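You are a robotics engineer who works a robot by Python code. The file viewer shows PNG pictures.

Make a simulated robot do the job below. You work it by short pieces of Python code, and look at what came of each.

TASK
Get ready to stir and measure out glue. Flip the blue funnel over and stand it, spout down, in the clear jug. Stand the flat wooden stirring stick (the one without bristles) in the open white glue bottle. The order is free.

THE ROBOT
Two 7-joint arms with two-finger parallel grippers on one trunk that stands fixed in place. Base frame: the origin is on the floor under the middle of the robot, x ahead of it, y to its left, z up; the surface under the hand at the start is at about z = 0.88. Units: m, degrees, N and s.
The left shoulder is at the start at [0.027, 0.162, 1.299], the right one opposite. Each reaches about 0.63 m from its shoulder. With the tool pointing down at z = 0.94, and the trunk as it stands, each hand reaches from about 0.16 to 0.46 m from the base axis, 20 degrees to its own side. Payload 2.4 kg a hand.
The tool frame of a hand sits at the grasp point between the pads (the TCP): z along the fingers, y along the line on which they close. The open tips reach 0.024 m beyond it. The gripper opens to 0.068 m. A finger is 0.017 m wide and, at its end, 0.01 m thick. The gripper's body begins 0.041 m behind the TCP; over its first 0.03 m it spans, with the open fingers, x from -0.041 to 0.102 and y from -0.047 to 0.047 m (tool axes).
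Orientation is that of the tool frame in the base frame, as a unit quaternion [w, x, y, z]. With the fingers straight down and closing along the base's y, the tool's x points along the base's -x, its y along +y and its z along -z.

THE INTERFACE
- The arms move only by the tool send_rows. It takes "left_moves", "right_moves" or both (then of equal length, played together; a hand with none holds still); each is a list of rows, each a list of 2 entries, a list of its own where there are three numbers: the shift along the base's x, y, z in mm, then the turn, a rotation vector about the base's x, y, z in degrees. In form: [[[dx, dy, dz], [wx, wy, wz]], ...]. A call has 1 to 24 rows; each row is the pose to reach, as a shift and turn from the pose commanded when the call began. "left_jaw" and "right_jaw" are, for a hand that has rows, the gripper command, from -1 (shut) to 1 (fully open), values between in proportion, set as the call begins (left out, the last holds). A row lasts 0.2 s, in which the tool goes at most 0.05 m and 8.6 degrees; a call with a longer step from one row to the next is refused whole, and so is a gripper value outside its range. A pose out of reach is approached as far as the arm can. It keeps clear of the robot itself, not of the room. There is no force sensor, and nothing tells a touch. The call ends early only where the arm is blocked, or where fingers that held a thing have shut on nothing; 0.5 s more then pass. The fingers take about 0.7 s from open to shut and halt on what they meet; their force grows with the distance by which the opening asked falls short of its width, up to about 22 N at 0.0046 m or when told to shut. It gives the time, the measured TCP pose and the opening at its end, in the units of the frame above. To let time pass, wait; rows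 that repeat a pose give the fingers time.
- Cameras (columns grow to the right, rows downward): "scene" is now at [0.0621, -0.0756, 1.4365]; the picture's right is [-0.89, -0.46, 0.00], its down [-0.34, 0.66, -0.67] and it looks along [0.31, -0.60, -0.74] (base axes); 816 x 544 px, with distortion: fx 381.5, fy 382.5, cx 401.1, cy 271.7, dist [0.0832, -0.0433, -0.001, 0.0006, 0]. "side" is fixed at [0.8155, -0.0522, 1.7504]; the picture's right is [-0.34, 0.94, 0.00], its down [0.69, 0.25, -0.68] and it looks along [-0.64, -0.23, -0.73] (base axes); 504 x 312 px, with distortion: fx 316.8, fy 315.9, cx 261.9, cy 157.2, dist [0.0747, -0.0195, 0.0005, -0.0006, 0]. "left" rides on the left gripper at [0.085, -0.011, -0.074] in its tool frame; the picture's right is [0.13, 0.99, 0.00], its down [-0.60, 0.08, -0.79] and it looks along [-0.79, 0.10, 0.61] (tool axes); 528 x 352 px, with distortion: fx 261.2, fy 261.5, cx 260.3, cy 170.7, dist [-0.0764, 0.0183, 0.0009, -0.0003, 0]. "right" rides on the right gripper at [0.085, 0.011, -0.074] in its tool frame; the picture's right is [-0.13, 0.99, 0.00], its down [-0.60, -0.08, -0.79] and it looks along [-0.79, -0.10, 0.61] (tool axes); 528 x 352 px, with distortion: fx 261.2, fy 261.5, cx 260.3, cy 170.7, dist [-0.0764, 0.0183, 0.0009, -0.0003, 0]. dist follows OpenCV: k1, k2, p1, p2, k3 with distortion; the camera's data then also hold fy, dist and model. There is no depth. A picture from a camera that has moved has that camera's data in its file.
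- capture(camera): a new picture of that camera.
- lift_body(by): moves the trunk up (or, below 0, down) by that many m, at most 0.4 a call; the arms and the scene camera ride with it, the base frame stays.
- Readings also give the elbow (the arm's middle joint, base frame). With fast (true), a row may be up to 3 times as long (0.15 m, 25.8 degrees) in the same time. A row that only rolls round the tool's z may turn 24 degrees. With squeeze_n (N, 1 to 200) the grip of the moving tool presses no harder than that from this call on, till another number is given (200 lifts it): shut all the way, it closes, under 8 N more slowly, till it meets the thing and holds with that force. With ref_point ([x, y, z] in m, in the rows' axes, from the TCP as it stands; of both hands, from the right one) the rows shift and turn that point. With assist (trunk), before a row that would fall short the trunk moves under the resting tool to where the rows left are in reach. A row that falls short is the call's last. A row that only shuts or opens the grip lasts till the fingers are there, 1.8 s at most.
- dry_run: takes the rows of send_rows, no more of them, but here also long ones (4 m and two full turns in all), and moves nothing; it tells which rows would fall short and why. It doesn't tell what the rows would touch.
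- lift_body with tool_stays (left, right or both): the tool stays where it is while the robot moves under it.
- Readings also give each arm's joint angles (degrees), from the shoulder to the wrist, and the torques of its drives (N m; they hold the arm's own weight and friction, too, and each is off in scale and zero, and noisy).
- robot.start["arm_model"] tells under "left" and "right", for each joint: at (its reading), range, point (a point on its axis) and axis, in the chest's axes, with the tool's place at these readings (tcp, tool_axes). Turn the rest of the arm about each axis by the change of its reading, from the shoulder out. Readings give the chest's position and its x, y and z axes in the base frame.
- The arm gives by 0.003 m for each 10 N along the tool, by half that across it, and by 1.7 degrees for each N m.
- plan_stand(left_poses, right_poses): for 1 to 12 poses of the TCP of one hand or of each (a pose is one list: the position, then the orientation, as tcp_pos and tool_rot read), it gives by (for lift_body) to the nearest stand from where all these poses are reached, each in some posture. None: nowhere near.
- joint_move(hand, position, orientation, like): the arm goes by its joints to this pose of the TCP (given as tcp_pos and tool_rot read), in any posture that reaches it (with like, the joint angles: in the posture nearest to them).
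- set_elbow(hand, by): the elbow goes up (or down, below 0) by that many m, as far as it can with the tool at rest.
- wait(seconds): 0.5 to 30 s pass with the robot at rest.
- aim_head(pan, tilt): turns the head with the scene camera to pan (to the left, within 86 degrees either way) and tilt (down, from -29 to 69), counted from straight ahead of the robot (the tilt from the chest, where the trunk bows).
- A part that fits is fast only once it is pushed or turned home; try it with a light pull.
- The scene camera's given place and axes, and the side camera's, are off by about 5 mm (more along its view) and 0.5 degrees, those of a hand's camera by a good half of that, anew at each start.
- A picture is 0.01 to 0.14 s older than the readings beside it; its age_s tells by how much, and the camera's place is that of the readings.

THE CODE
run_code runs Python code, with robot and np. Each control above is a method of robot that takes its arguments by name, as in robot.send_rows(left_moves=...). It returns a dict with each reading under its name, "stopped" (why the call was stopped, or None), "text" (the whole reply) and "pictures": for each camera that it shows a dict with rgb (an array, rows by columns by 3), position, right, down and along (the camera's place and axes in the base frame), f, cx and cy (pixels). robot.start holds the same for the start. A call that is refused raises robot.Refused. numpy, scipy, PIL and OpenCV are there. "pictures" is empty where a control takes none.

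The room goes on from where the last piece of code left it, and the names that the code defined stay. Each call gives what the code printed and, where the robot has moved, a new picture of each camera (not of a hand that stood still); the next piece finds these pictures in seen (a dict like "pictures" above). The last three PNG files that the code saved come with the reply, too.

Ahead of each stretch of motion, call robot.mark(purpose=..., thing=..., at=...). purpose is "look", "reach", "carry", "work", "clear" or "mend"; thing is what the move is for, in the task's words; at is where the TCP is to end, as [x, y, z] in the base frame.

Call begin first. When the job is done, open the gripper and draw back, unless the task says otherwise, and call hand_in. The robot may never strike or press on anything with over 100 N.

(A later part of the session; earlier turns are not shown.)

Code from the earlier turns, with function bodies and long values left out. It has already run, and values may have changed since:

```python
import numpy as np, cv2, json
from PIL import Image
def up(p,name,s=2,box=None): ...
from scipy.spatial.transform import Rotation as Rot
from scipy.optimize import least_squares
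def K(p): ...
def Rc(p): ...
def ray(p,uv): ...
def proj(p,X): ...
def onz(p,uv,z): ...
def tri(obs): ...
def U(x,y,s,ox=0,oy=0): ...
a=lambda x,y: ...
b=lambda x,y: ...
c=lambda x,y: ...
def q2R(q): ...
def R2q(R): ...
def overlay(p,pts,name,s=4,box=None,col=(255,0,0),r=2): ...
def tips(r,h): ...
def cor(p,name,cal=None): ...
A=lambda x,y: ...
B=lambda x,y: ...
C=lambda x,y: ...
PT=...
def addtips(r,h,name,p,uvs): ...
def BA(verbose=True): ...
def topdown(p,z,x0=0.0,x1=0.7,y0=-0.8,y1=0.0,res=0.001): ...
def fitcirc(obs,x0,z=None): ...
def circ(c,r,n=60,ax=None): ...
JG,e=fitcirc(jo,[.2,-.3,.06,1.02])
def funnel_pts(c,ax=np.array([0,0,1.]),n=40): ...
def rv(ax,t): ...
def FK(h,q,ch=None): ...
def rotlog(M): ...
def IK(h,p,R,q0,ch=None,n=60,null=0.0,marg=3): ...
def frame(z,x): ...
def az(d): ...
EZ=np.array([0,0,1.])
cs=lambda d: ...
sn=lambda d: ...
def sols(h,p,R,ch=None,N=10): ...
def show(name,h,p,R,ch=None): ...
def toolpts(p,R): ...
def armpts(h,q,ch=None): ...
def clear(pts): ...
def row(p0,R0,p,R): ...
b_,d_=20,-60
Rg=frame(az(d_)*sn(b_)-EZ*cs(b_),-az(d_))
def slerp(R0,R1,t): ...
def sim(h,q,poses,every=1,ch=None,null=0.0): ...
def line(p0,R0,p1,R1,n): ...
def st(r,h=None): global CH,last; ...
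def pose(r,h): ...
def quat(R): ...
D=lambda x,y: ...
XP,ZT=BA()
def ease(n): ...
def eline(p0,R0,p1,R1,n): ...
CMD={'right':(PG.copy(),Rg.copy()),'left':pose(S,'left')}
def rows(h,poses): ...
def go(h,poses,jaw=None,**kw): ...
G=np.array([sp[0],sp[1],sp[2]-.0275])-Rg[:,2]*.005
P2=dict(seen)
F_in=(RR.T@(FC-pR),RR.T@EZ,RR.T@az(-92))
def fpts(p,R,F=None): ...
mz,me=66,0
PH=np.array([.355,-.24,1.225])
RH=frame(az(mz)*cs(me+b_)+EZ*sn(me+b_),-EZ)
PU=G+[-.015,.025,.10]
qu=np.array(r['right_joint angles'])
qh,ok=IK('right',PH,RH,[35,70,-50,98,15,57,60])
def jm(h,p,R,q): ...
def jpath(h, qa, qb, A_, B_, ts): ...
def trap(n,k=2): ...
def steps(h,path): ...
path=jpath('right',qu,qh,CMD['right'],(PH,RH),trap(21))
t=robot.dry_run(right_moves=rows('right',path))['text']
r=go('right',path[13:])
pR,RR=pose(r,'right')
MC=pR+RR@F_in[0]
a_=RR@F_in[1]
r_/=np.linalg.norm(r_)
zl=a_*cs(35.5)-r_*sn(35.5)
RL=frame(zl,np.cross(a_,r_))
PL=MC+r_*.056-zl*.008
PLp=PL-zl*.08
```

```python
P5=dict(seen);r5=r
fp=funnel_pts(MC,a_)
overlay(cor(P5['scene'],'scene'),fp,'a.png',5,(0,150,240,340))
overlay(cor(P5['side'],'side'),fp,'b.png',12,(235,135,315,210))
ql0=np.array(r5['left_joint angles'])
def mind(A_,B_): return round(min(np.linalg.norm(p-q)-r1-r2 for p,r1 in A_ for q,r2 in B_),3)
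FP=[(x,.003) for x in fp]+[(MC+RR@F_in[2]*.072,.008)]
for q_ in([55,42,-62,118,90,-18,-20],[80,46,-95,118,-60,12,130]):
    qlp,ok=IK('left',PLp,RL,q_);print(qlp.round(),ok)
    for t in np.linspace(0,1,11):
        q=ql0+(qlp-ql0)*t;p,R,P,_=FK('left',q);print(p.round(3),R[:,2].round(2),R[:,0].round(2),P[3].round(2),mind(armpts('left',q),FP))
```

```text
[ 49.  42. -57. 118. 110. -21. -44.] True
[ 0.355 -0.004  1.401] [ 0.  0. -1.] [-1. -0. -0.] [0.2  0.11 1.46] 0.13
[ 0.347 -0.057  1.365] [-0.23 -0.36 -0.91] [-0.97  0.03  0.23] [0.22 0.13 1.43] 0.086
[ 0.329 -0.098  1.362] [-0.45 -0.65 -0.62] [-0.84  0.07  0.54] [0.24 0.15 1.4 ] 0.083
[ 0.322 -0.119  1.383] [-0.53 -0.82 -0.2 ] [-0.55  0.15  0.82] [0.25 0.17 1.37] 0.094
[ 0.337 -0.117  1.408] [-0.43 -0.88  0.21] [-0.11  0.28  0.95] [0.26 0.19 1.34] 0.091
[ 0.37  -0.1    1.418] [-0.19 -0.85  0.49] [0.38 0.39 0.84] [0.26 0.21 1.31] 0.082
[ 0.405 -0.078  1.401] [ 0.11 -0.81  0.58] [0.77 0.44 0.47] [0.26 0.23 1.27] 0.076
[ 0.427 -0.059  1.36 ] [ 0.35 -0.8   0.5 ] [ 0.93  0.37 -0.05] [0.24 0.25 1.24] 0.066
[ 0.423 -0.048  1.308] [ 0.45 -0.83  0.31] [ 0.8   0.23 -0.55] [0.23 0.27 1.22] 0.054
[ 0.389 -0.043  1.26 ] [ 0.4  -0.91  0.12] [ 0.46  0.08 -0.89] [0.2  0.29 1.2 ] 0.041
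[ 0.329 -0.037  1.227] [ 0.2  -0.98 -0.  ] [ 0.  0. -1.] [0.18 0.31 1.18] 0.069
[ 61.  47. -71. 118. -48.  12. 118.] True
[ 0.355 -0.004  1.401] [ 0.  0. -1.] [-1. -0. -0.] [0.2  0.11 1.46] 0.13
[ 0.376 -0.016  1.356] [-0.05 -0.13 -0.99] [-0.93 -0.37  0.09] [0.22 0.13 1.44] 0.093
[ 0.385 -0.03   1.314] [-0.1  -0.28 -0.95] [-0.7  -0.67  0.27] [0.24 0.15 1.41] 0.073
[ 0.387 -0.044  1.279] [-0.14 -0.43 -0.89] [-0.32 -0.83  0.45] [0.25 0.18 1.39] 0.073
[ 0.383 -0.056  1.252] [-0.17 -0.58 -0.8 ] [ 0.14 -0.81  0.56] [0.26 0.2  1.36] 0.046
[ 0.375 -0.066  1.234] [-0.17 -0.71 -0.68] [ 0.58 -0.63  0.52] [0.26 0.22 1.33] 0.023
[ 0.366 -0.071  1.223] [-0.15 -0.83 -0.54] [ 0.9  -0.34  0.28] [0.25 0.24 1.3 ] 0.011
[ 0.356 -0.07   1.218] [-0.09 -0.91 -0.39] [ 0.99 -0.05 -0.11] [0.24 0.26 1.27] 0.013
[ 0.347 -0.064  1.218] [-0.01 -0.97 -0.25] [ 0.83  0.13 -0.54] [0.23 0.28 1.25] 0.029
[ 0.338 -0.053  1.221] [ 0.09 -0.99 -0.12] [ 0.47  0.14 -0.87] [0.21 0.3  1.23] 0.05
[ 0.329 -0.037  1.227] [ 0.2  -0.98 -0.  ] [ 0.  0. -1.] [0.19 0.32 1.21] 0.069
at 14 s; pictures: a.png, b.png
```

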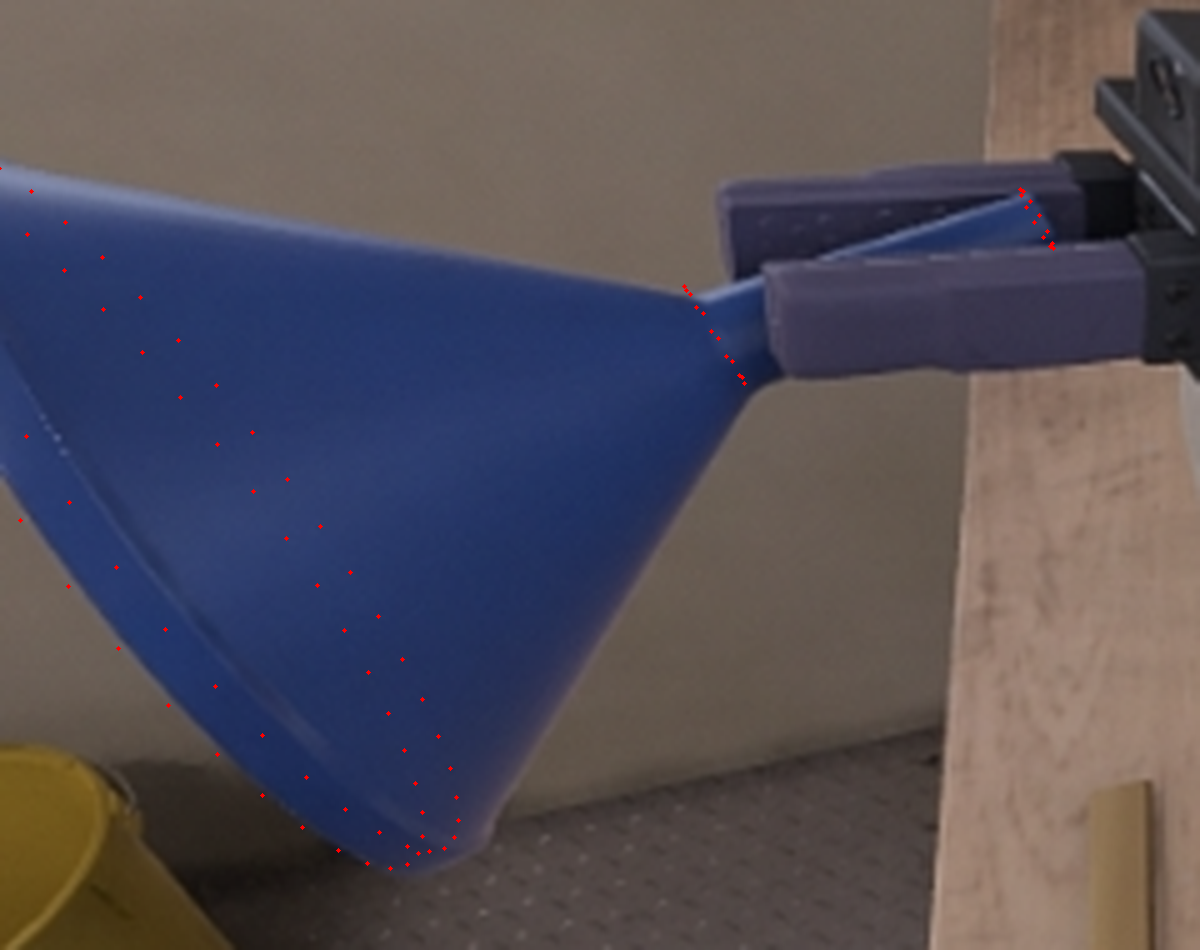

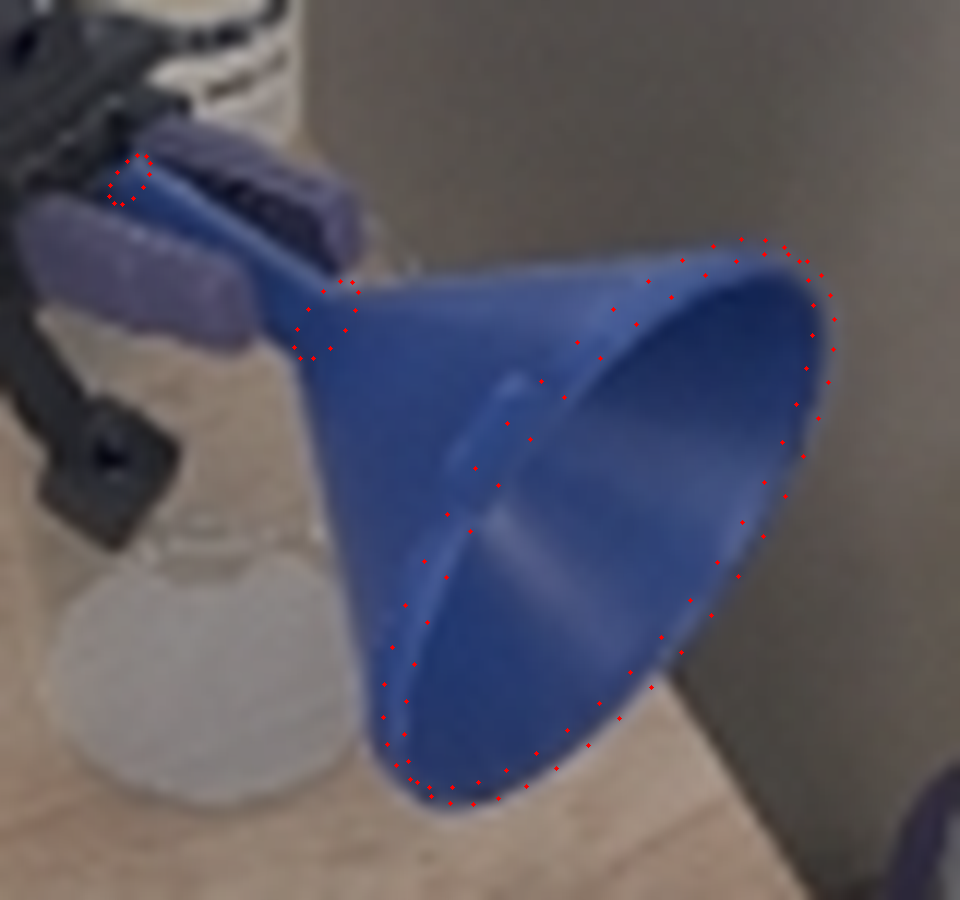

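```python
HA=34
zl=a_*cs(HA)-r_*sn(HA);RL=frame(zl,-np.cross(a_,r_));RIM=MC+r_*.057+a_*.001
PL=RIM-zl*.006;PLp=PL-zl*.06
CMD['left']=pose(r5,'left');pL,RL0=CMD['left']
ts=trap(17);path=[(pL+(PLp-pL)*t+np.array([0,.05,0])*np.sin(np.pi*t),slerp(RL0,RL,t)) for t in ts];print(steps('left',path))
print([mind(toolpts(p,R),FP) for p,R in path])
ql=sim('left',ql0,path+line(PLp,RL,PL,RL,2),3)
for aa in (90,75):
    RF=frame(-az(aa)*sn(HA)-EZ*cs(HA),az(aa+90));PF=np.array([.21,-.302,1.05])+az(aa)*.06
    sim('left',ql,line(PL,RL,PF+[0,0,.12],RF,16)+line(PF+[0,0,.12],RF,PF,RF,4),3)
    print(robot.dry_run(left_moves=rows('left',path[::2]+[(PL,RL),(PF+[0,0,.12],RF),(PF,RF)]))['text'])
```

```text
(np.float64(0.017), np.float64(8.2))
[np.float64(0.125), np.float64(0.124), np.float64(0.122), np.float64(0.121), np.float64(0.12), np.float64(0.118), np.float64(0.116), np.float64(0.113), np.float64(0.108), np.float64(0.102), np.float64(0.096), np.float64(0.088), np.float64(0.08), np.float64(0.071), np.float64(0.062), np.float64(0.054), np.float64(0.051)]
l [ 0.361 -0.005  1.395] [ 140.  -12. -139.   28.  -17.  112. -146.] True [0.19 0.1  1.46] ('lip', np.float64(0.413))
l [0.356 0.012 1.364] [ 142.    4. -137.   53.   -7.   97. -131.] True [0.19 0.16 1.47] ('lip', np.float64(0.403))
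l [0.351 0.019 1.33 ] [ 140.   17. -138.   72.    2.   81. -122.] True [0.2  0.22 1.46] ('lip', np.float64(0.39))
l [0.345 0.009 1.296] [ 135.   28. -138.   89.   13.   62. -119.] True [0.2  0.26 1.44] ('lip', np.float64(0.355))
l [ 0.339 -0.018  1.263] [ 123.   37. -132.  104.   28.   40. -125.] True [0.21 0.29 1.39] ('lip', np.float64(0.307))
l [ 0.334 -0.054  1.231] [  93.   42. -107.  114.   48.   17. -147.] True [0.22 0.3  1.3 ] ('lip', np.float64(0.26))
l [ 0.344 -0.118  1.227] [  79.   29.  -92.  106.   54.    5. -157.] True [0.24 0.25 1.25] ('lip', np.float64(0.223))
l [ 0.336 -0.126  1.223] [  85.   27.  -98.  105.   52.    8. -157.] True [0.25 0.25 1.27] ('lip', np.float64(0.212))
l [ 0.31  -0.149  1.212] [  98.   19. -111.  103.   46.   11. -157.] True [0.26 0.22 1.32] ('lip', np.float64(0.182))
l [ 0.285 -0.172  1.202] [ 110.    9. -118.  101.   40.   12. -157.] True [0.26 0.18 1.36] ('lip', np.float64(0.156))
l [ 0.26  -0.196  1.191] [ 121.   -4. -124.   99.   36.   12. -156.] True [0.24 0.12 1.4 ] ('jug', np.float64(0.133))
l [ 0.235 -0.219  1.181] [ 133.  -19. -127.   96.   34.   14. -154.] True [0.2  0.07 1.43] ('jug', np.float64(0.115))
l [ 0.21  -0.242  1.17 ] [ 118.  -20. -108.   90.  -73.   32.  -73.] True [0.22 0.06 1.39] ('jug', np.float64(0.103))
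l [ 0.21  -0.242  1.08 ] [  92.  -20. -110.   87. -103.   38.  -65.] True [0.24 0.06 1.29] ('jug', np.float64(0.02))
l [ 0.21  -0.242  1.05 ] [  85.  -20. -111.   83. -108.   38.  -66.] True [0.24 0.06 1.26] ('jug', np.float64(0.012))
every row is in reach
l [ 0.337 -0.126  1.223] [  86.   26. -100.  104.   52.   10. -156.] True [0.25 0.25 1.27] ('lip', np.float64(0.212))
l [ 0.314 -0.15   1.212] [  99.   17. -113.   99.   43.   19. -155.] True [0.26 0.21 1.32] ('lip', np.float64(0.182))
l [ 0.292 -0.173  1.202] [ 108.    7. -121.   94.   34.   23. -155.] True [0.26 0.17 1.36] ('lip', np.float64(0.156))
l [ 0.27  -0.197  1.191] [ 117.   -5. -125.   90.   27.   26. -156.] True [0.25 0.12 1.39] ('lip', np.float64(0.134))
l [ 0.248 -0.22   1.181] [ 126.  -18. -128.   85.   21.   27. -156.] True [0.22 0.07 1.41] ('jug', np.float64(0.115))
l [ 0.226 -0.244  1.17 ] [ 114.  -20. -108.   79.  -50.   37. -112.] True [0.23 0.06 1.37] ('jug', np.float64(0.102))
l [ 0.226 -0.244  1.08 ] [  90.  -20. -109.   75.  -78.   39. -105.] True [0.24 0.06 1.28] ('jug', np.float64(0.02))
l [ 0.226 -0.244  1.05 ] [  82.  -20. -108.   72.  -85.   40. -106.] True [0.24 0.06 1.25] ('jug', np.float64(0.012))
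every row is in reach
at 14 s; pictures: scene, side
```

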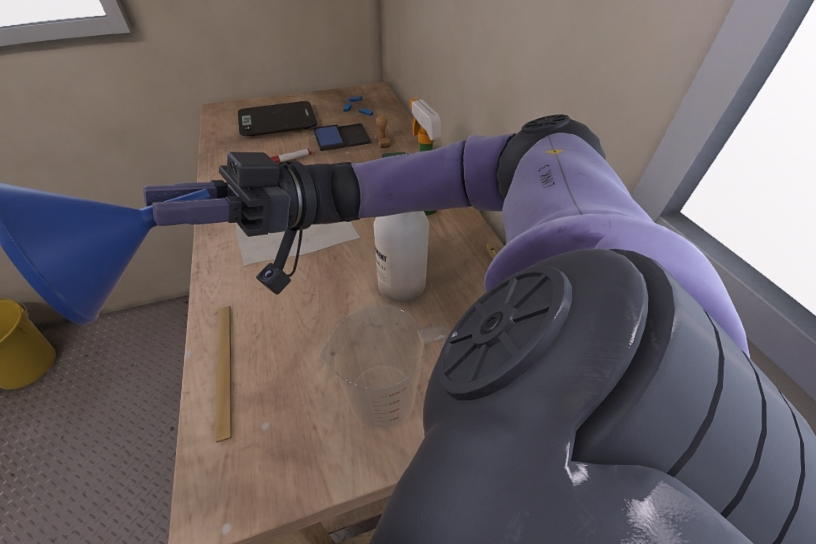

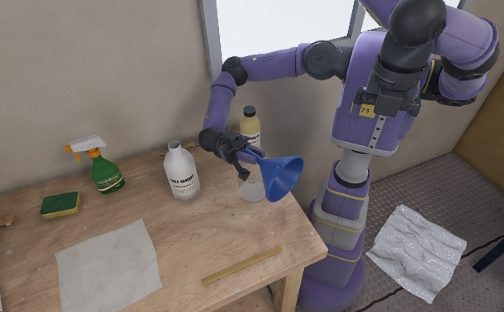

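```python
PLp=PL-zl*.045
path=[(pL+(PLp-pL)*t+np.array([0,.025,0])*np.sin(np.pi*t),slerp(RL0,RL,t)) for t in ts];print(steps('left',path),min(mind(toolpts(p,R),FP) for p,R in path))
t=robot.dry_run(left_moves=rows('left',path))['text'];print(t);assert t.startswith('every')
robot.mark(purpose='reach',thing='blue funnel',at=PL.tolist())
r=go('left',path,jaw=-.2);st(r,'right')
```

```text
(np.float64(0.015), np.float64(8.2)) 0.04
every row is in reach
t 17.5 stopped None chest [0.0116, -0.0017, 1.2988]
left [0.3347, -0.0748, 1.2242] [0.452, 0.545, -0.453, 0.542] w 0.0269 [72.7, 40.2, -85.3, 115.1, -7.6, 5.3, -98.7] elbow [0.2146, 0.2959, 1.2354]
err mm [-1.4 -1.  -2.3] deg [0.2 0.1 0.4]
t 17.5 stopped None chest [0.0116, -0.0017, 1.2988]
right [0.3553, -0.2403, 1.2267] [0.687, -0.312, 0.48, 0.446] w 0.0171 [37.5, 78.1, -56.5, 89.6, 22.7, 67.7, 57.2] elbow [0.081, -0.3934, 1.2506]
at 17 s; pictures: scene, left, side
```

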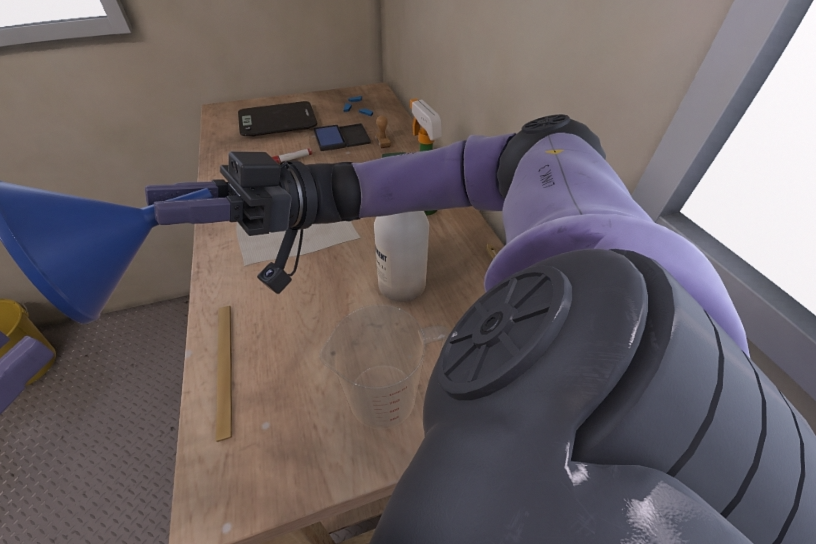

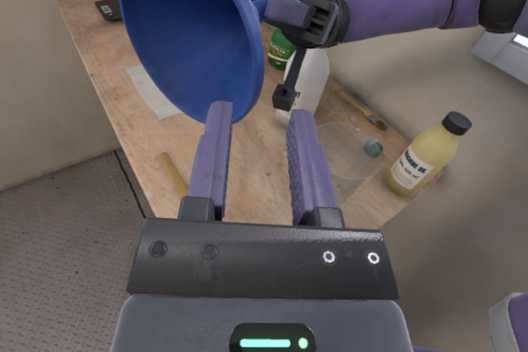

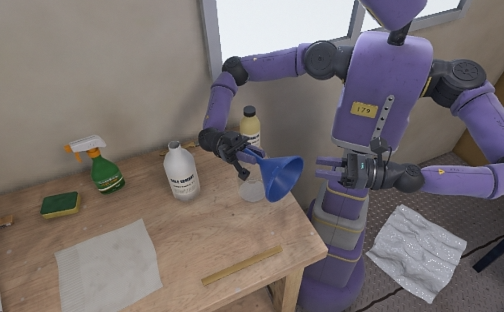

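```python
P6=dict(seen);r6=r
pR,RR=pose(r6,'right');MC=pR+RR@F_in[0];a_=RR@F_in[1]
lc6=cor(P6['left'],'left')
overlay(lc6,np.vstack([funnel_pts(MC,a_),tips(r6,'left'),[XP[k] for k in('sf1','sf2','T_p2','T_s2')],circ([JG[0],JG[1],JG[3]],JG[2],30)]),'a.png',4,(100,0,420,240))
overlay(cor(P6['side'],'side'),np.vstack([funnel_pts(MC,a_),tips(r6,'left')]),'b.png',10,(250,135,360,210))
up(P6['left'],'c.png',8,(180,0,330,150))
```

```text
at 17 s; pictures: a.png, b.png, c.png
```

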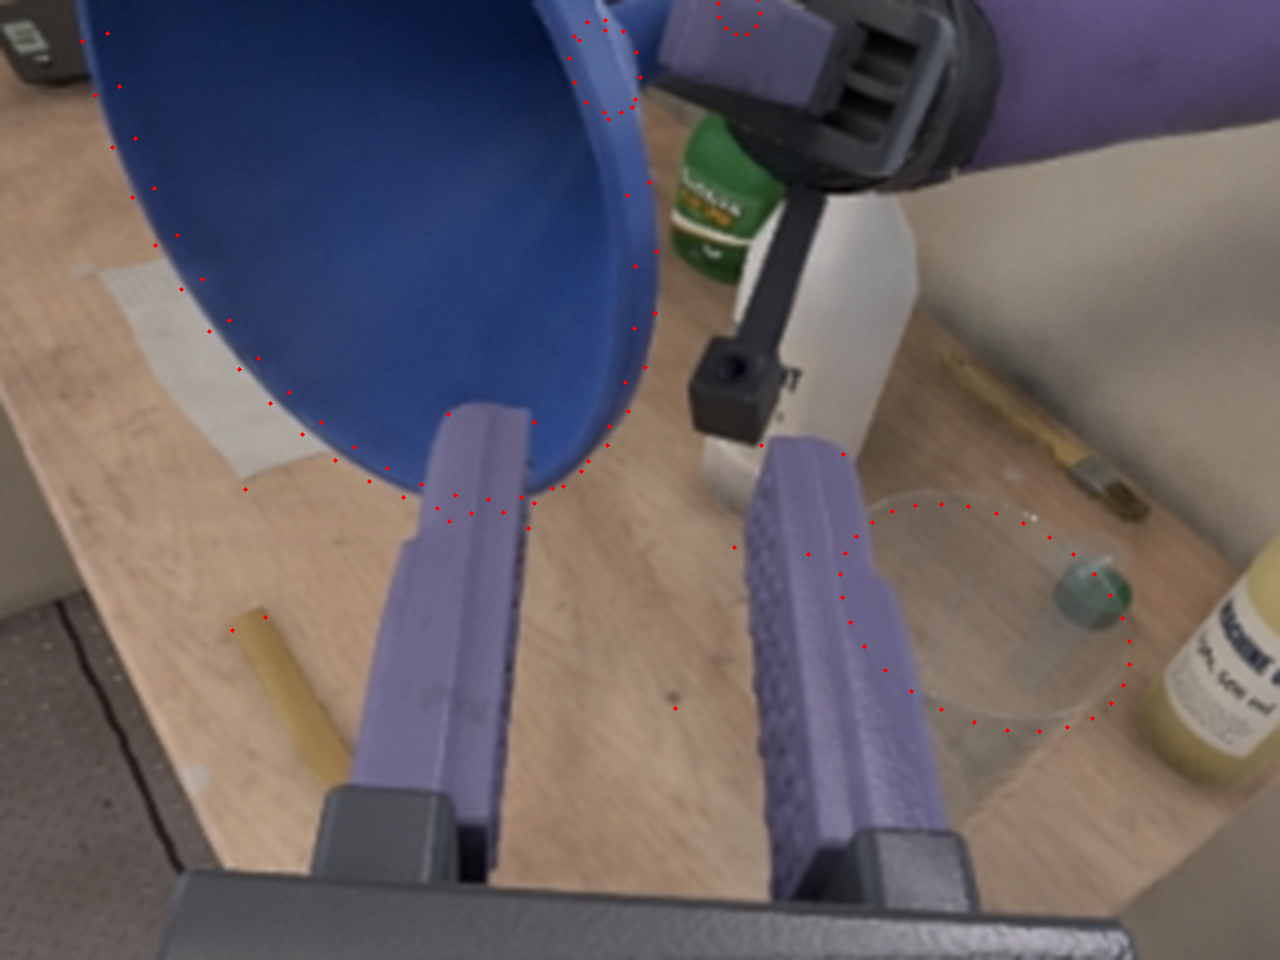

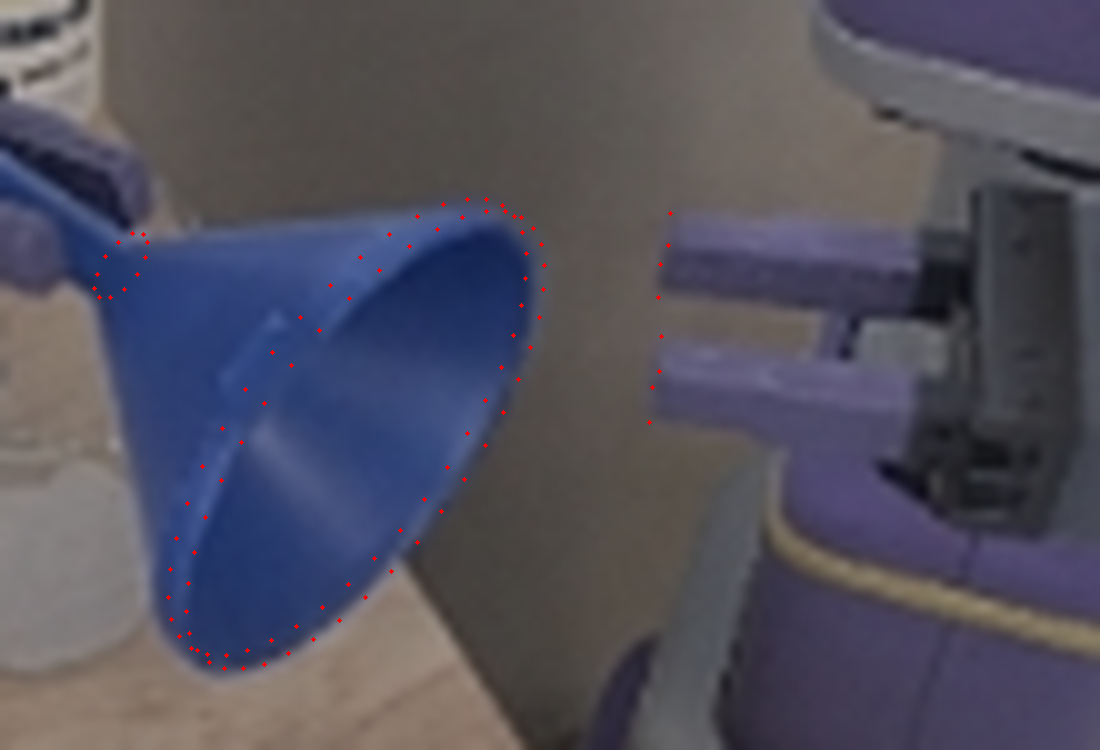

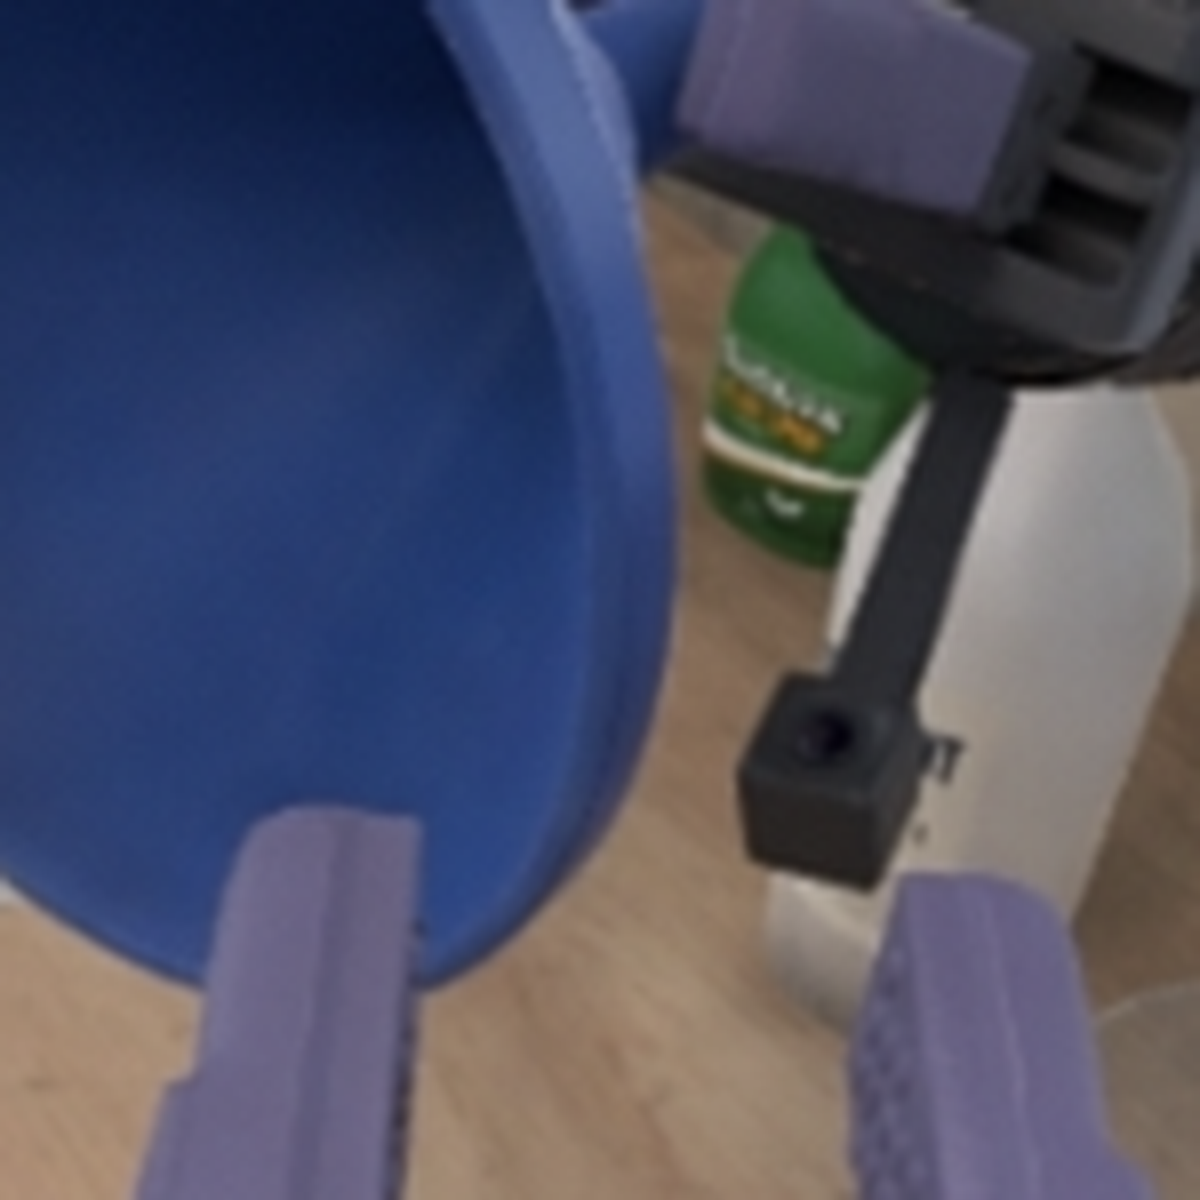

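```python
E=lambda x,y:('left',P6['left'],U(x,y,4,100,0))
for k,v in {'sf1':E(263,605),'sf2':E(229,619),'T_p2':E(243,477),'T_s2':E(673,697),'T_s4':E(197,775)}.items(): PT[k].append(v)
PT['T_p2'].append(('right',P2['right'],U(1055,347,4,140,0)));PT['spout'].append(('right',P2['right'],U(503,820,4,140,0)))
addtips(r6,'left','left',P6['left'],{(2,6):U((530+768)/2,(408+437)/2,4,100,0)})
addtips(r6,'left','side',P6['side'],{tuple(range(8)):U(660,316,10,250,135)})
XP,ZT=BA()
lc6=cor(P6['left'],'left');sc6=cor(P6['scene'],'scene');sd6=cor(P6['side'],'side');rc5=cor(P5['right'],'right')
def curve_dist(p,P3d,uv):
    Q=proj(p,P3d);Q2=np.roll(Q,-1,0);d=Q2-Q;t=np.clip(((uv-Q)*d).sum(1)/(d*d).sum(1),0,1);return np.linalg.norm(Q+d*t[:,None]-uv,axis=1).min()
def fitfunnel(c0,a0,rimobs,axobs):
    e1=np.cross(a0,[.3,.2,.9]);e1/=np.linalg.norm(e1);e2=np.cross(a0,e1)
    def un(x):
        a=a0+x[3]*e1+x[4]*e2;return c0+x[:3],a/np.linalg.norm(a)
    def res(x):
        c,a=un(x);r=list(x[:3]/.004)+list(x[3:5]/.08)+[x[5]/.001]
        for p,uv,h,rad in rimobs: r.append(curve_dist(p,circ(c+a*h,rad+x[5],90,a),uv)/.7)
        for p,uv,h in axobs: r+=list((proj(p,c+a*h)[0]-uv)/.7)
        return np.array(r)
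    s=least_squares(res,np.zeros(6),x_scale=[.001]*3+[.02]*2+[.001]);print((s.fun[6:]*.7).round(1),'dR',s.x[5]);return un(s.x)
ro=[(lc6,U(x,y,4,100,0),0,.057) for x,y in[(78,10),(125,170),(205,315),(300,420),(400,487)]]+[(lc6,U(x,y,8,180,0),.006,.057) for x,y in[(570,25),(640,210),(678,480),(650,720)]]
ro+=[(sd6,U(x,y,10,250,135),0,.057) for x,y in[(537,280),(480,450),(360,610),(250,675)]]
sc5=cor(P5['scene'],'scene')
ro+=[(sc5,U(x,y,5,0,150),0,.057) for x,y in[(5,478),(120,645),(270,790),(370,862)]]
ao=[(sc5,U(1043,218,5,0,150),.125),(sc5,U(728,345,5,0,150),.0735),(rc5,U(497,830,4,140,0),.125)]
MC2,a2=fitfunnel(MC,a_,ro,ao);print((MC2-MC)*1000,a2,a_)
HA=31
r_=az(mz+90);r_-=a2*(a2@r_);r_/=np.linalg.norm(r_)
zl=a2*cs(HA)-r_*sn(HA);RL=frame(zl,-np.cross(a2,r_));RIM=MC2+r_*.0572
PL=RIM-zl*.004;print(PL,CMD['left'][0])
```

```text
spout [ 0.4209 -0.3787  1.0049] [[0.2, -0.2], [-0.2, -0.1], [0.0, 0.1], [-0.1, -0.2], [0.1, 0.0]]
sf1 [ 0.5363 -0.3247  0.8833] [[0.2, -0.1], [0.5, 0.0], [-0.2, 0.4], [-0.0, 0.2]]
sf2 [ 0.5478 -0.31    0.8853] [[-0.3, 0.5], [-0.2, -0.3], [-0.4, 0.3], [0.1, 0.0]]
sn1 [ 0.3671 -0.1556  0.8816] [[0.0, -0.0], [0.1, 0.0]]
sn2 [ 0.3817 -0.1429  0.8805] [[-0.0, 0.0], [-0.0, -0.0]]
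mouth [ 0.2853 -0.5116  1.0988] [[0.3, 0.2], [-0.2, 0.1], [0.1, 0.5], [-0.2, -0.0]]
T_p1 [ 0.4275 -0.5889  0.8805] [[-0.1, 0.3], [-0.1, -0.0], [-0.3, -0.3], [0.2, 0.0]]
T_p2 [ 0.5865 -0.4142  0.8805] [[0.0, -0.2], [-0.1, 0.2], [-0.1, -0.3], [0.2, -0.2], [0.0, 0.1], [-0.1, 0.0]]
T_p3 [ 0.6026 -0.7502  0.8802] [[-0.1, -0.0], [0.1, -0.0], [-0.1, 0.1]]
T_s1 [ 0.336  -0.189   0.8801] [[-0.0, -0.2], [0.5, -0.1]]
T_s2 [ 0.318  -0.3282  0.8802] [[-0.0, -0.1], [0.1, -0.1], [-0.0, 0.1]]
T_s3 [ 0.5106 -0.7268  0.8802] [[0.5, 0.2], [0.3, -0.1], [0.3, 0.6]]
T_s4 [ 0.5265 -0.2225  0.8802] [[0.0, -0.3], [-0.2, 0.1], [0.5, -0.3], [-0.0, -0.0]]
pen [ 0.7275 -0.8195  0.8836] [[-0.6, -0.1], [-0.4, -0.6]]
scene [-0.7  0.3];scene [0.6 0.3];scene [ 1.1 -0.2];scene [-1.  -0.1];scene [ 0.2 -0.6];side [0.3 0.1];side [0.1 0.3];side [-0.5  0.1];right [ 0.3 -1. ];right [1.2 0.9];right [-1.1 -1.4];right [-1.4  0.2];scene [-0.3  0.4];scene [-0.4  0.2];side [0.1 0.1];left [-0.3 -1.3];side [ 0. -0.];
scene [ 5.2 -3.5 11.6] [-0.74  0.26 -0.39]
side [0.2 1.8 7.9] [ 0.1  -0.13  0.19]
right [-2.3 -1.4 -0.9] [ 0.01  0.24 -0.16]
left [ 0.   0.9 -0.2] [ 0.45 -0.09  0.1 ]
table 0.8802957347210717 0.0011404543518536093
[ 0.1  0.7  0.7  0.7  0.2  0.2  0.5  0.3  0.3  0.4  0.2  0.3  0.7  0.
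  1.4  0.4  0.2 -1.2  1.4 -1.3 -0.7  0.6  1.6] dR -0.0011796907313269688
[-0.89579534  0.87980699 -1.20260623] [-0.38642725 -0.92231065 -0.00412883] [-4.04542477e-01 -9.14519021e-01  5.87175098e-04]
[ 0.3430066  -0.11954848  1.22523913] [ 0.336074   -0.0738248   1.22654723]
at 17 s; pictures: none, as the robot has not moved
```

```python
RIM=MC2+r_*.0563;PL=RIM-zl*.004
robot.mark(purpose='reach',thing='blue funnel',at=PL.tolist())
r=go('left',eline(*CMD['left'],PL,RL,4));st(r,'right')
c_=robot.capture(camera='right')['pictures']['right']
Image.fromarray(np.hstack([P5['right']['rgb'][:240,140:400],c_['rgb'][:240,140:400]])).resize((1040,480)).save('a.png')
```

```text
t 19.4 stopped None chest [0.0118, -0.0021, 1.2988]
left [0.3393, -0.1179, 1.2235] [0.46, 0.536, -0.463, 0.535] w 0.0269 [74.4, 29.8, -86.9, 107.7, -8.5, 4.0, -97.7] elbow [0.2406, 0.2566, 1.2317]
err mm [-4.5  2.  -1.7] deg [ 0.  -0.   0.2]
t 19.4 stopped None chest [0.0118, -0.0021, 1.2988]
right [0.3554, -0.2403, 1.2267] [0.688, -0.312, 0.48, 0.446] w 0.0171 [37.5, 78.2, -56.5, 89.7, 22.7, 67.6, 57.1] elbow [0.081, -0.3934, 1.2506]
at 19 s; pictures: scene, left, side, a.png
```

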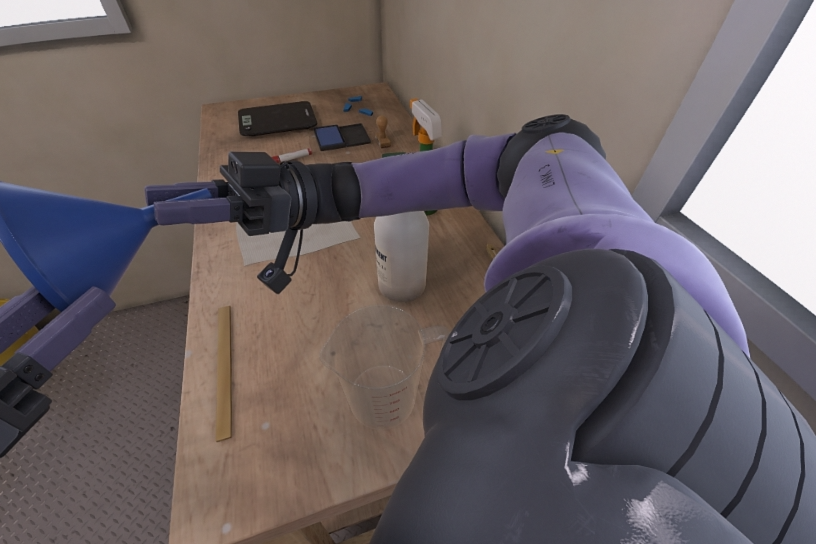

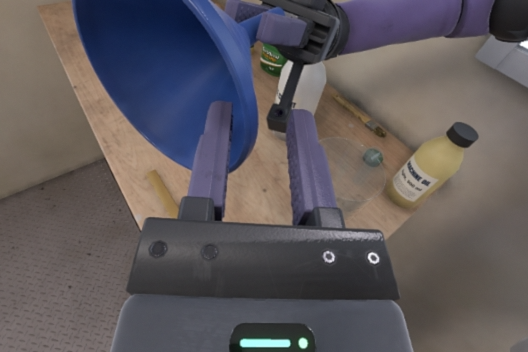

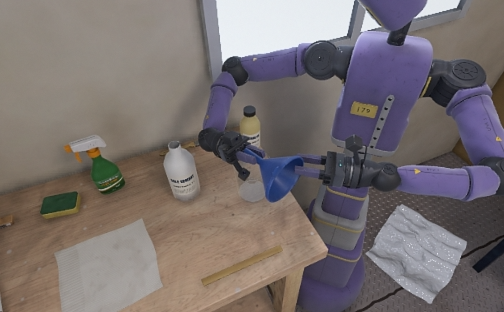

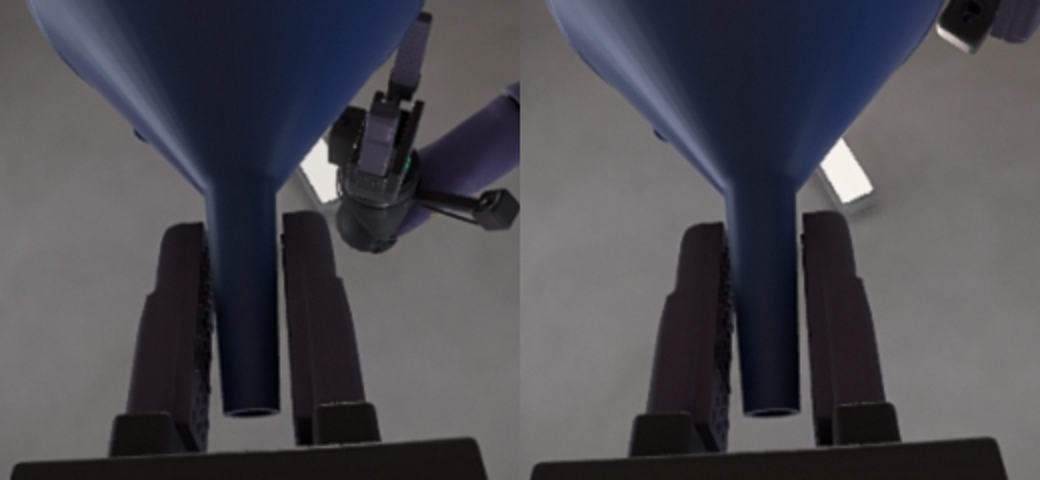

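```python
P7=dict(seen);r7=r
for k in('left','right'):print(k,r6[k+'_joint torques'],r7[k+'_joint torques'])
print(r7['text'])
overlay(cor(P7['left'],'left'),np.vstack([funnel_pts(MC2,a2),tips(r7,'left'),[RIM]]),'a.png',5,(150,0,370,200));
```

```text
left [7.28, 0.08, 4.67, 1.08, -0.01, 0.19, -0.07] [8.36, 0.43, 4.39, 1.24, 0.05, 0.04, 0.0]
right [5.32, 5.21, 4.39, -0.05, 0.57, 0.51, 0.12] [4.92, 5.52, 4.36, 0.06, 0.58, 0.54, 0.07]
time: 19.4
left_tcp_pos: [0.3393, -0.1179, 1.2235]
left_tool_rot: [0.46, 0.536, -0.463, 0.535]
left_grip_width: 0.0269
left_joint angles: [74.4, 29.8, -86.9, 107.7, -8.5, 4.0, -97.7]
left_joint torques: [8.36, 0.43, 4.39, 1.24, 0.05, 0.04, 0.0]
left_elbow: [0.2406, 0.2566, 1.2317]
right_tcp_pos: [0.3554, -0.2403, 1.2267]
right_tool_rot: [0.688, -0.312, 0.48, 0.446]
right_grip_width: 0.0171
right_joint angles: [37.5, 78.2, -56.5, 89.7, 22.7, 67.6, 57.1]
right_joint torques: [4.92, 5.52, 4.36, 0.06, 0.58, 0.54, 0.07]
right_elbow: [0.081, -0.3934, 1.2506]
left joints allow a turn about the tool's z of: [130.0, -350.0]
trunk travel left (down, up): [-0.512, 0.337]
chest position: [0.0118, -0.0021, 1.2988]
chest axes: [[0.9995, 0.0, -0.0309], [0.0, 1.0, 0.0019], [0.0309, -0.0019, 0.9995]]
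head pan, tilt: [-62.5, 47.5]
at 19 s; pictures: a.png
```

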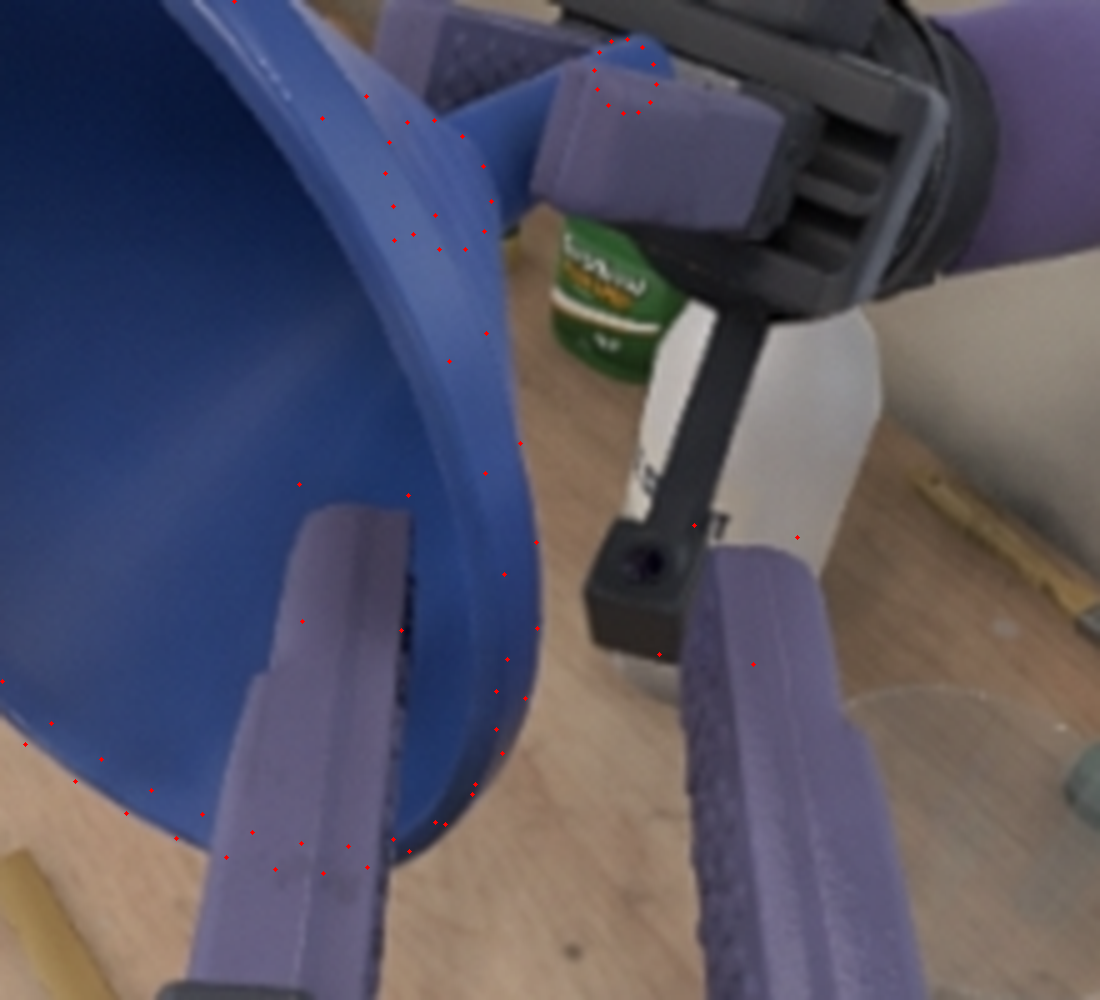

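```python
e=PL-pose(r7,'left')[0]
r=go('left',[(PL+e*.8,RL)])
d=RL.T@(pose(r,'left')[0]-PL);print('off in tool axes',d*1000)
if abs(d[1])<.002:
    r=go('left',[CMD['left']],jaw=-1);st(r,'right')
    for k in('left','right'):print(k,r[k+'_joint torques'])
c_=robot.capture(camera='right')['pictures']['right']
Image.fromarray(np.hstack([P5['right']['rgb'][:240,140:400],c_['rgb'][:240,140:400]])).resize((1040,480)).save('a.png')
```

```text
t 20.0 stopped None chest [0.0126, -0.0026, 1.2993]
left [0.3433, -0.1196, 1.2247] [0.46, 0.536, -0.465, 0.533] w 0.0269 [75.1, 29.0, -86.9, 106.3, -8.3, 4.7, -97.3] elbow [0.243, 0.2518, 1.236]
err mm [-4.2  1.9 -1.9] deg [ 0.2  0.  -0. ]
off in tool axes [-0.53942562  0.48970151 -0.36847639]
t 20.7 stopped None chest [0.0125, -0.0024, 1.2993]
left [0.3432, -0.1195, 1.2249] [0.461, 0.536, -0.465, 0.533] w 0.0077 [75.2, 29.0, -87.0, 106.3, -8.2, 4.7, -97.1] elbow [0.241, 0.2542, 1.2385]
err mm [-4.3  2.  -1.7] deg [ 0.2  0.1 -0.1]
t 20.7 stopped None chest [0.0125, -0.0024, 1.2993]
right [0.3552, -0.2404, 1.2268] [0.687, -0.313, 0.479, 0.448] w 0.0172 [37.5, 78.1, -56.5, 89.6, 22.6, 67.9, 57.3] elbow [0.081, -0.3934, 1.2506]
left [7.55, 0.14, 4.75, 1.64, 0.03, 0.24, -0.06]
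right [4.58, 5.39, 4.34, 0.0, 0.58, 0.23, 0.0]
at 21 s; pictures: scene, left, side, a.png
```

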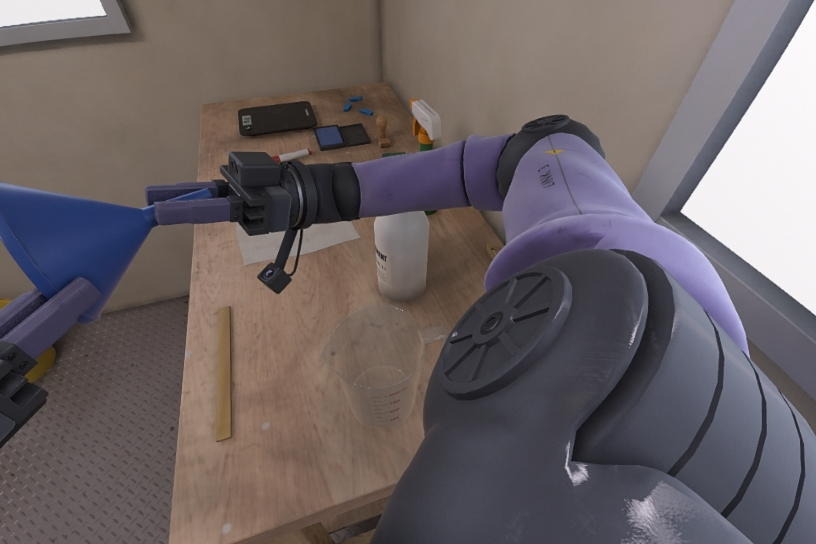

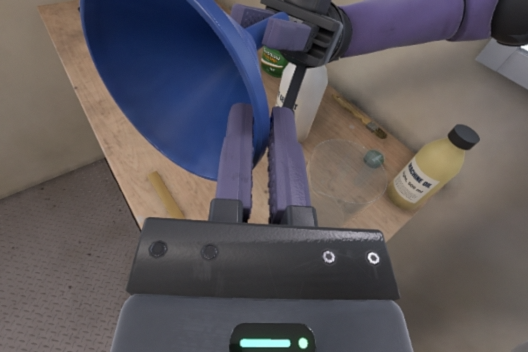

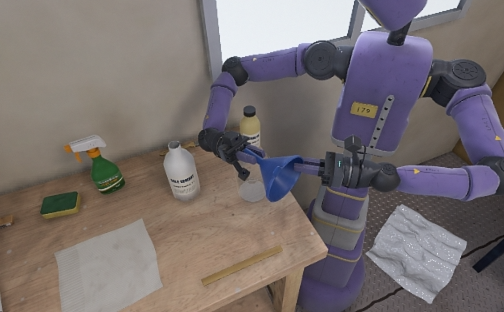

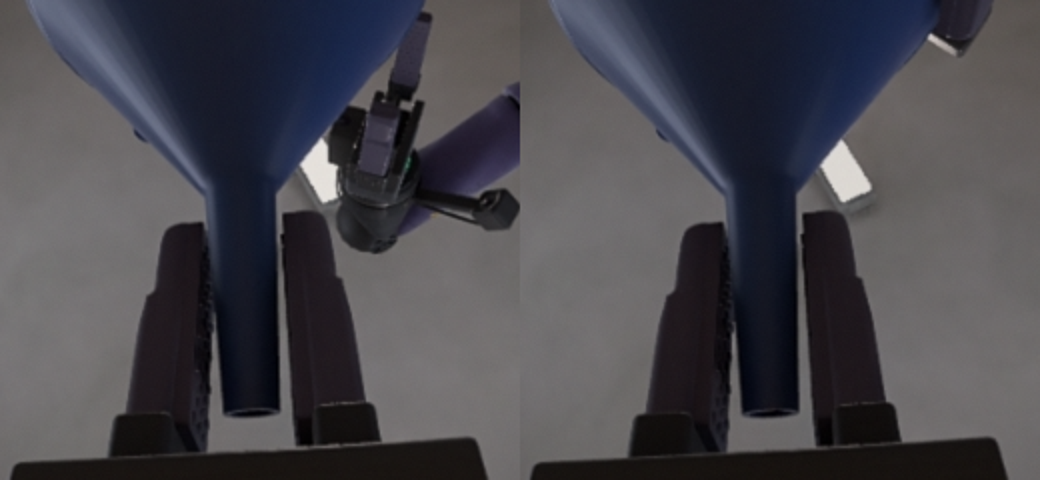

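```python
P8=dict(seen);r8=r
CMD['left']=(pose(r8,'left')[0],RL)
robot.mark(purpose='clear',thing='blue funnel',at=PH.tolist())
r=go('right',[CMD['right']],jaw=.35);st(r,'left')
c_=robot.capture(camera='left')['pictures']['left'];L9=c_
Image.fromarray(np.hstack([P8['left']['rgb'][:240,60:360],c_['rgb'][:240,60:360]])).resize((1500,600)).save('a.png')
```

```text
t 21.5 stopped None chest [0.0124, -0.0024, 1.2993]
right [0.3551, -0.2405, 1.2268] [0.687, -0.312, 0.479, 0.449] w 0.0461 [37.5, 78.1, -56.5, 89.5, 22.6, 68.0, 57.4] elbow [0.081, -0.3934, 1.2506]
err mm [ 0.1 -0.5  1.8] deg [ 0.3 -0.   0.3]
t 21.5 stopped None chest [0.0124, -0.0024, 1.2993]
left [0.3429, -0.1195, 1.2249] [0.461, 0.537, -0.464, 0.533] w 0.0069 [75.3, 29.0, -87.1, 106.3, -8.2, 4.6, -97.1] elbow [0.241, 0.2542, 1.2385]
at 22 s; pictures: scene, right, side, a.png
```

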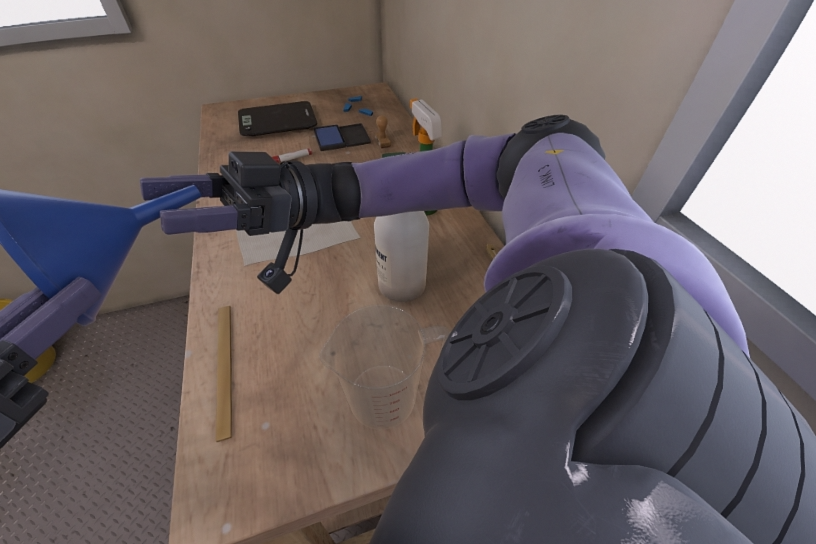

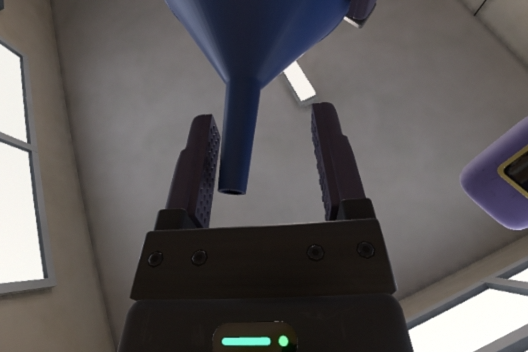

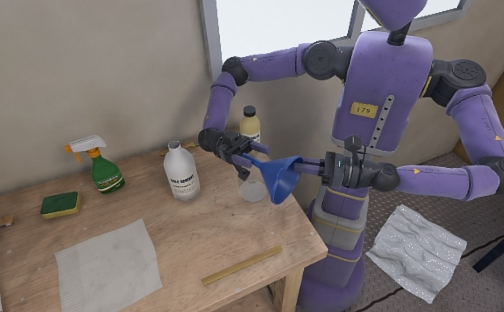

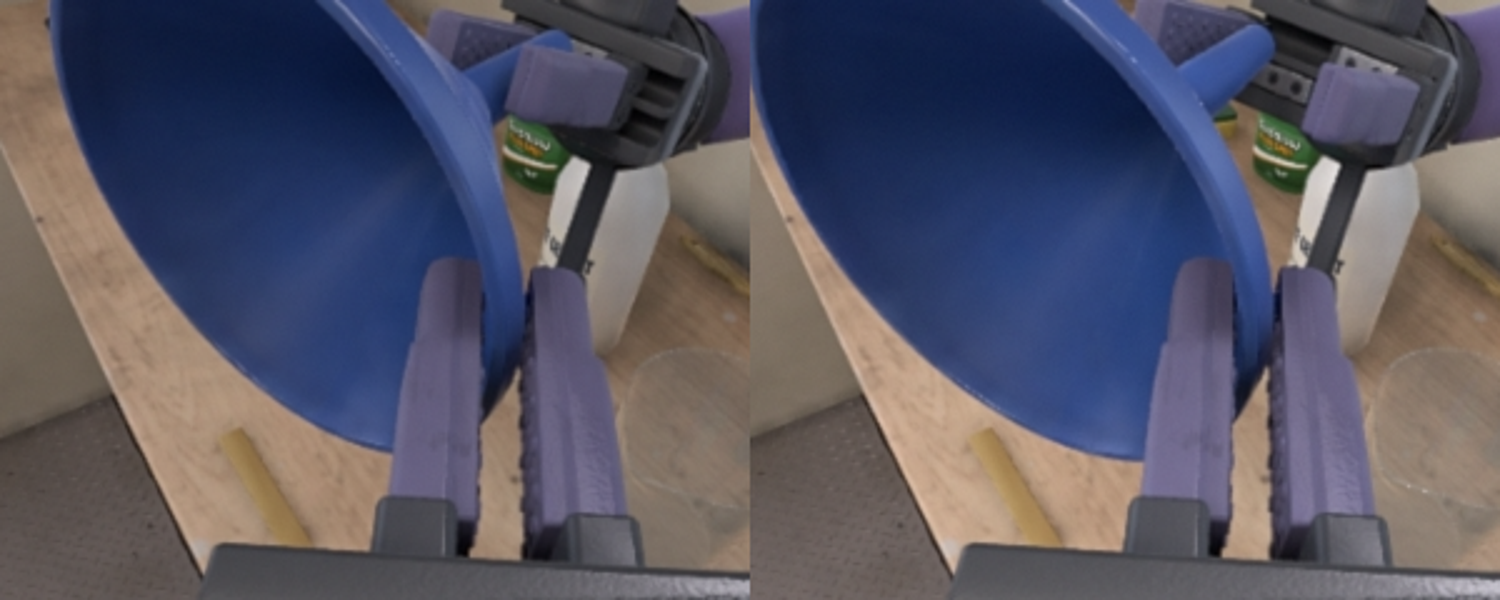

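```python
P9=dict(seen);P9['left']=L9;r9=r
up(L9,'a.png',5,(40,0,320,200));up(P9['scene'],'b.png',5,(0,150,240,340));up(P9['right'],'c.png',4,(140,0,420,240))
```

```text
at 22 s; pictures: a.png, b.png, c.png
```

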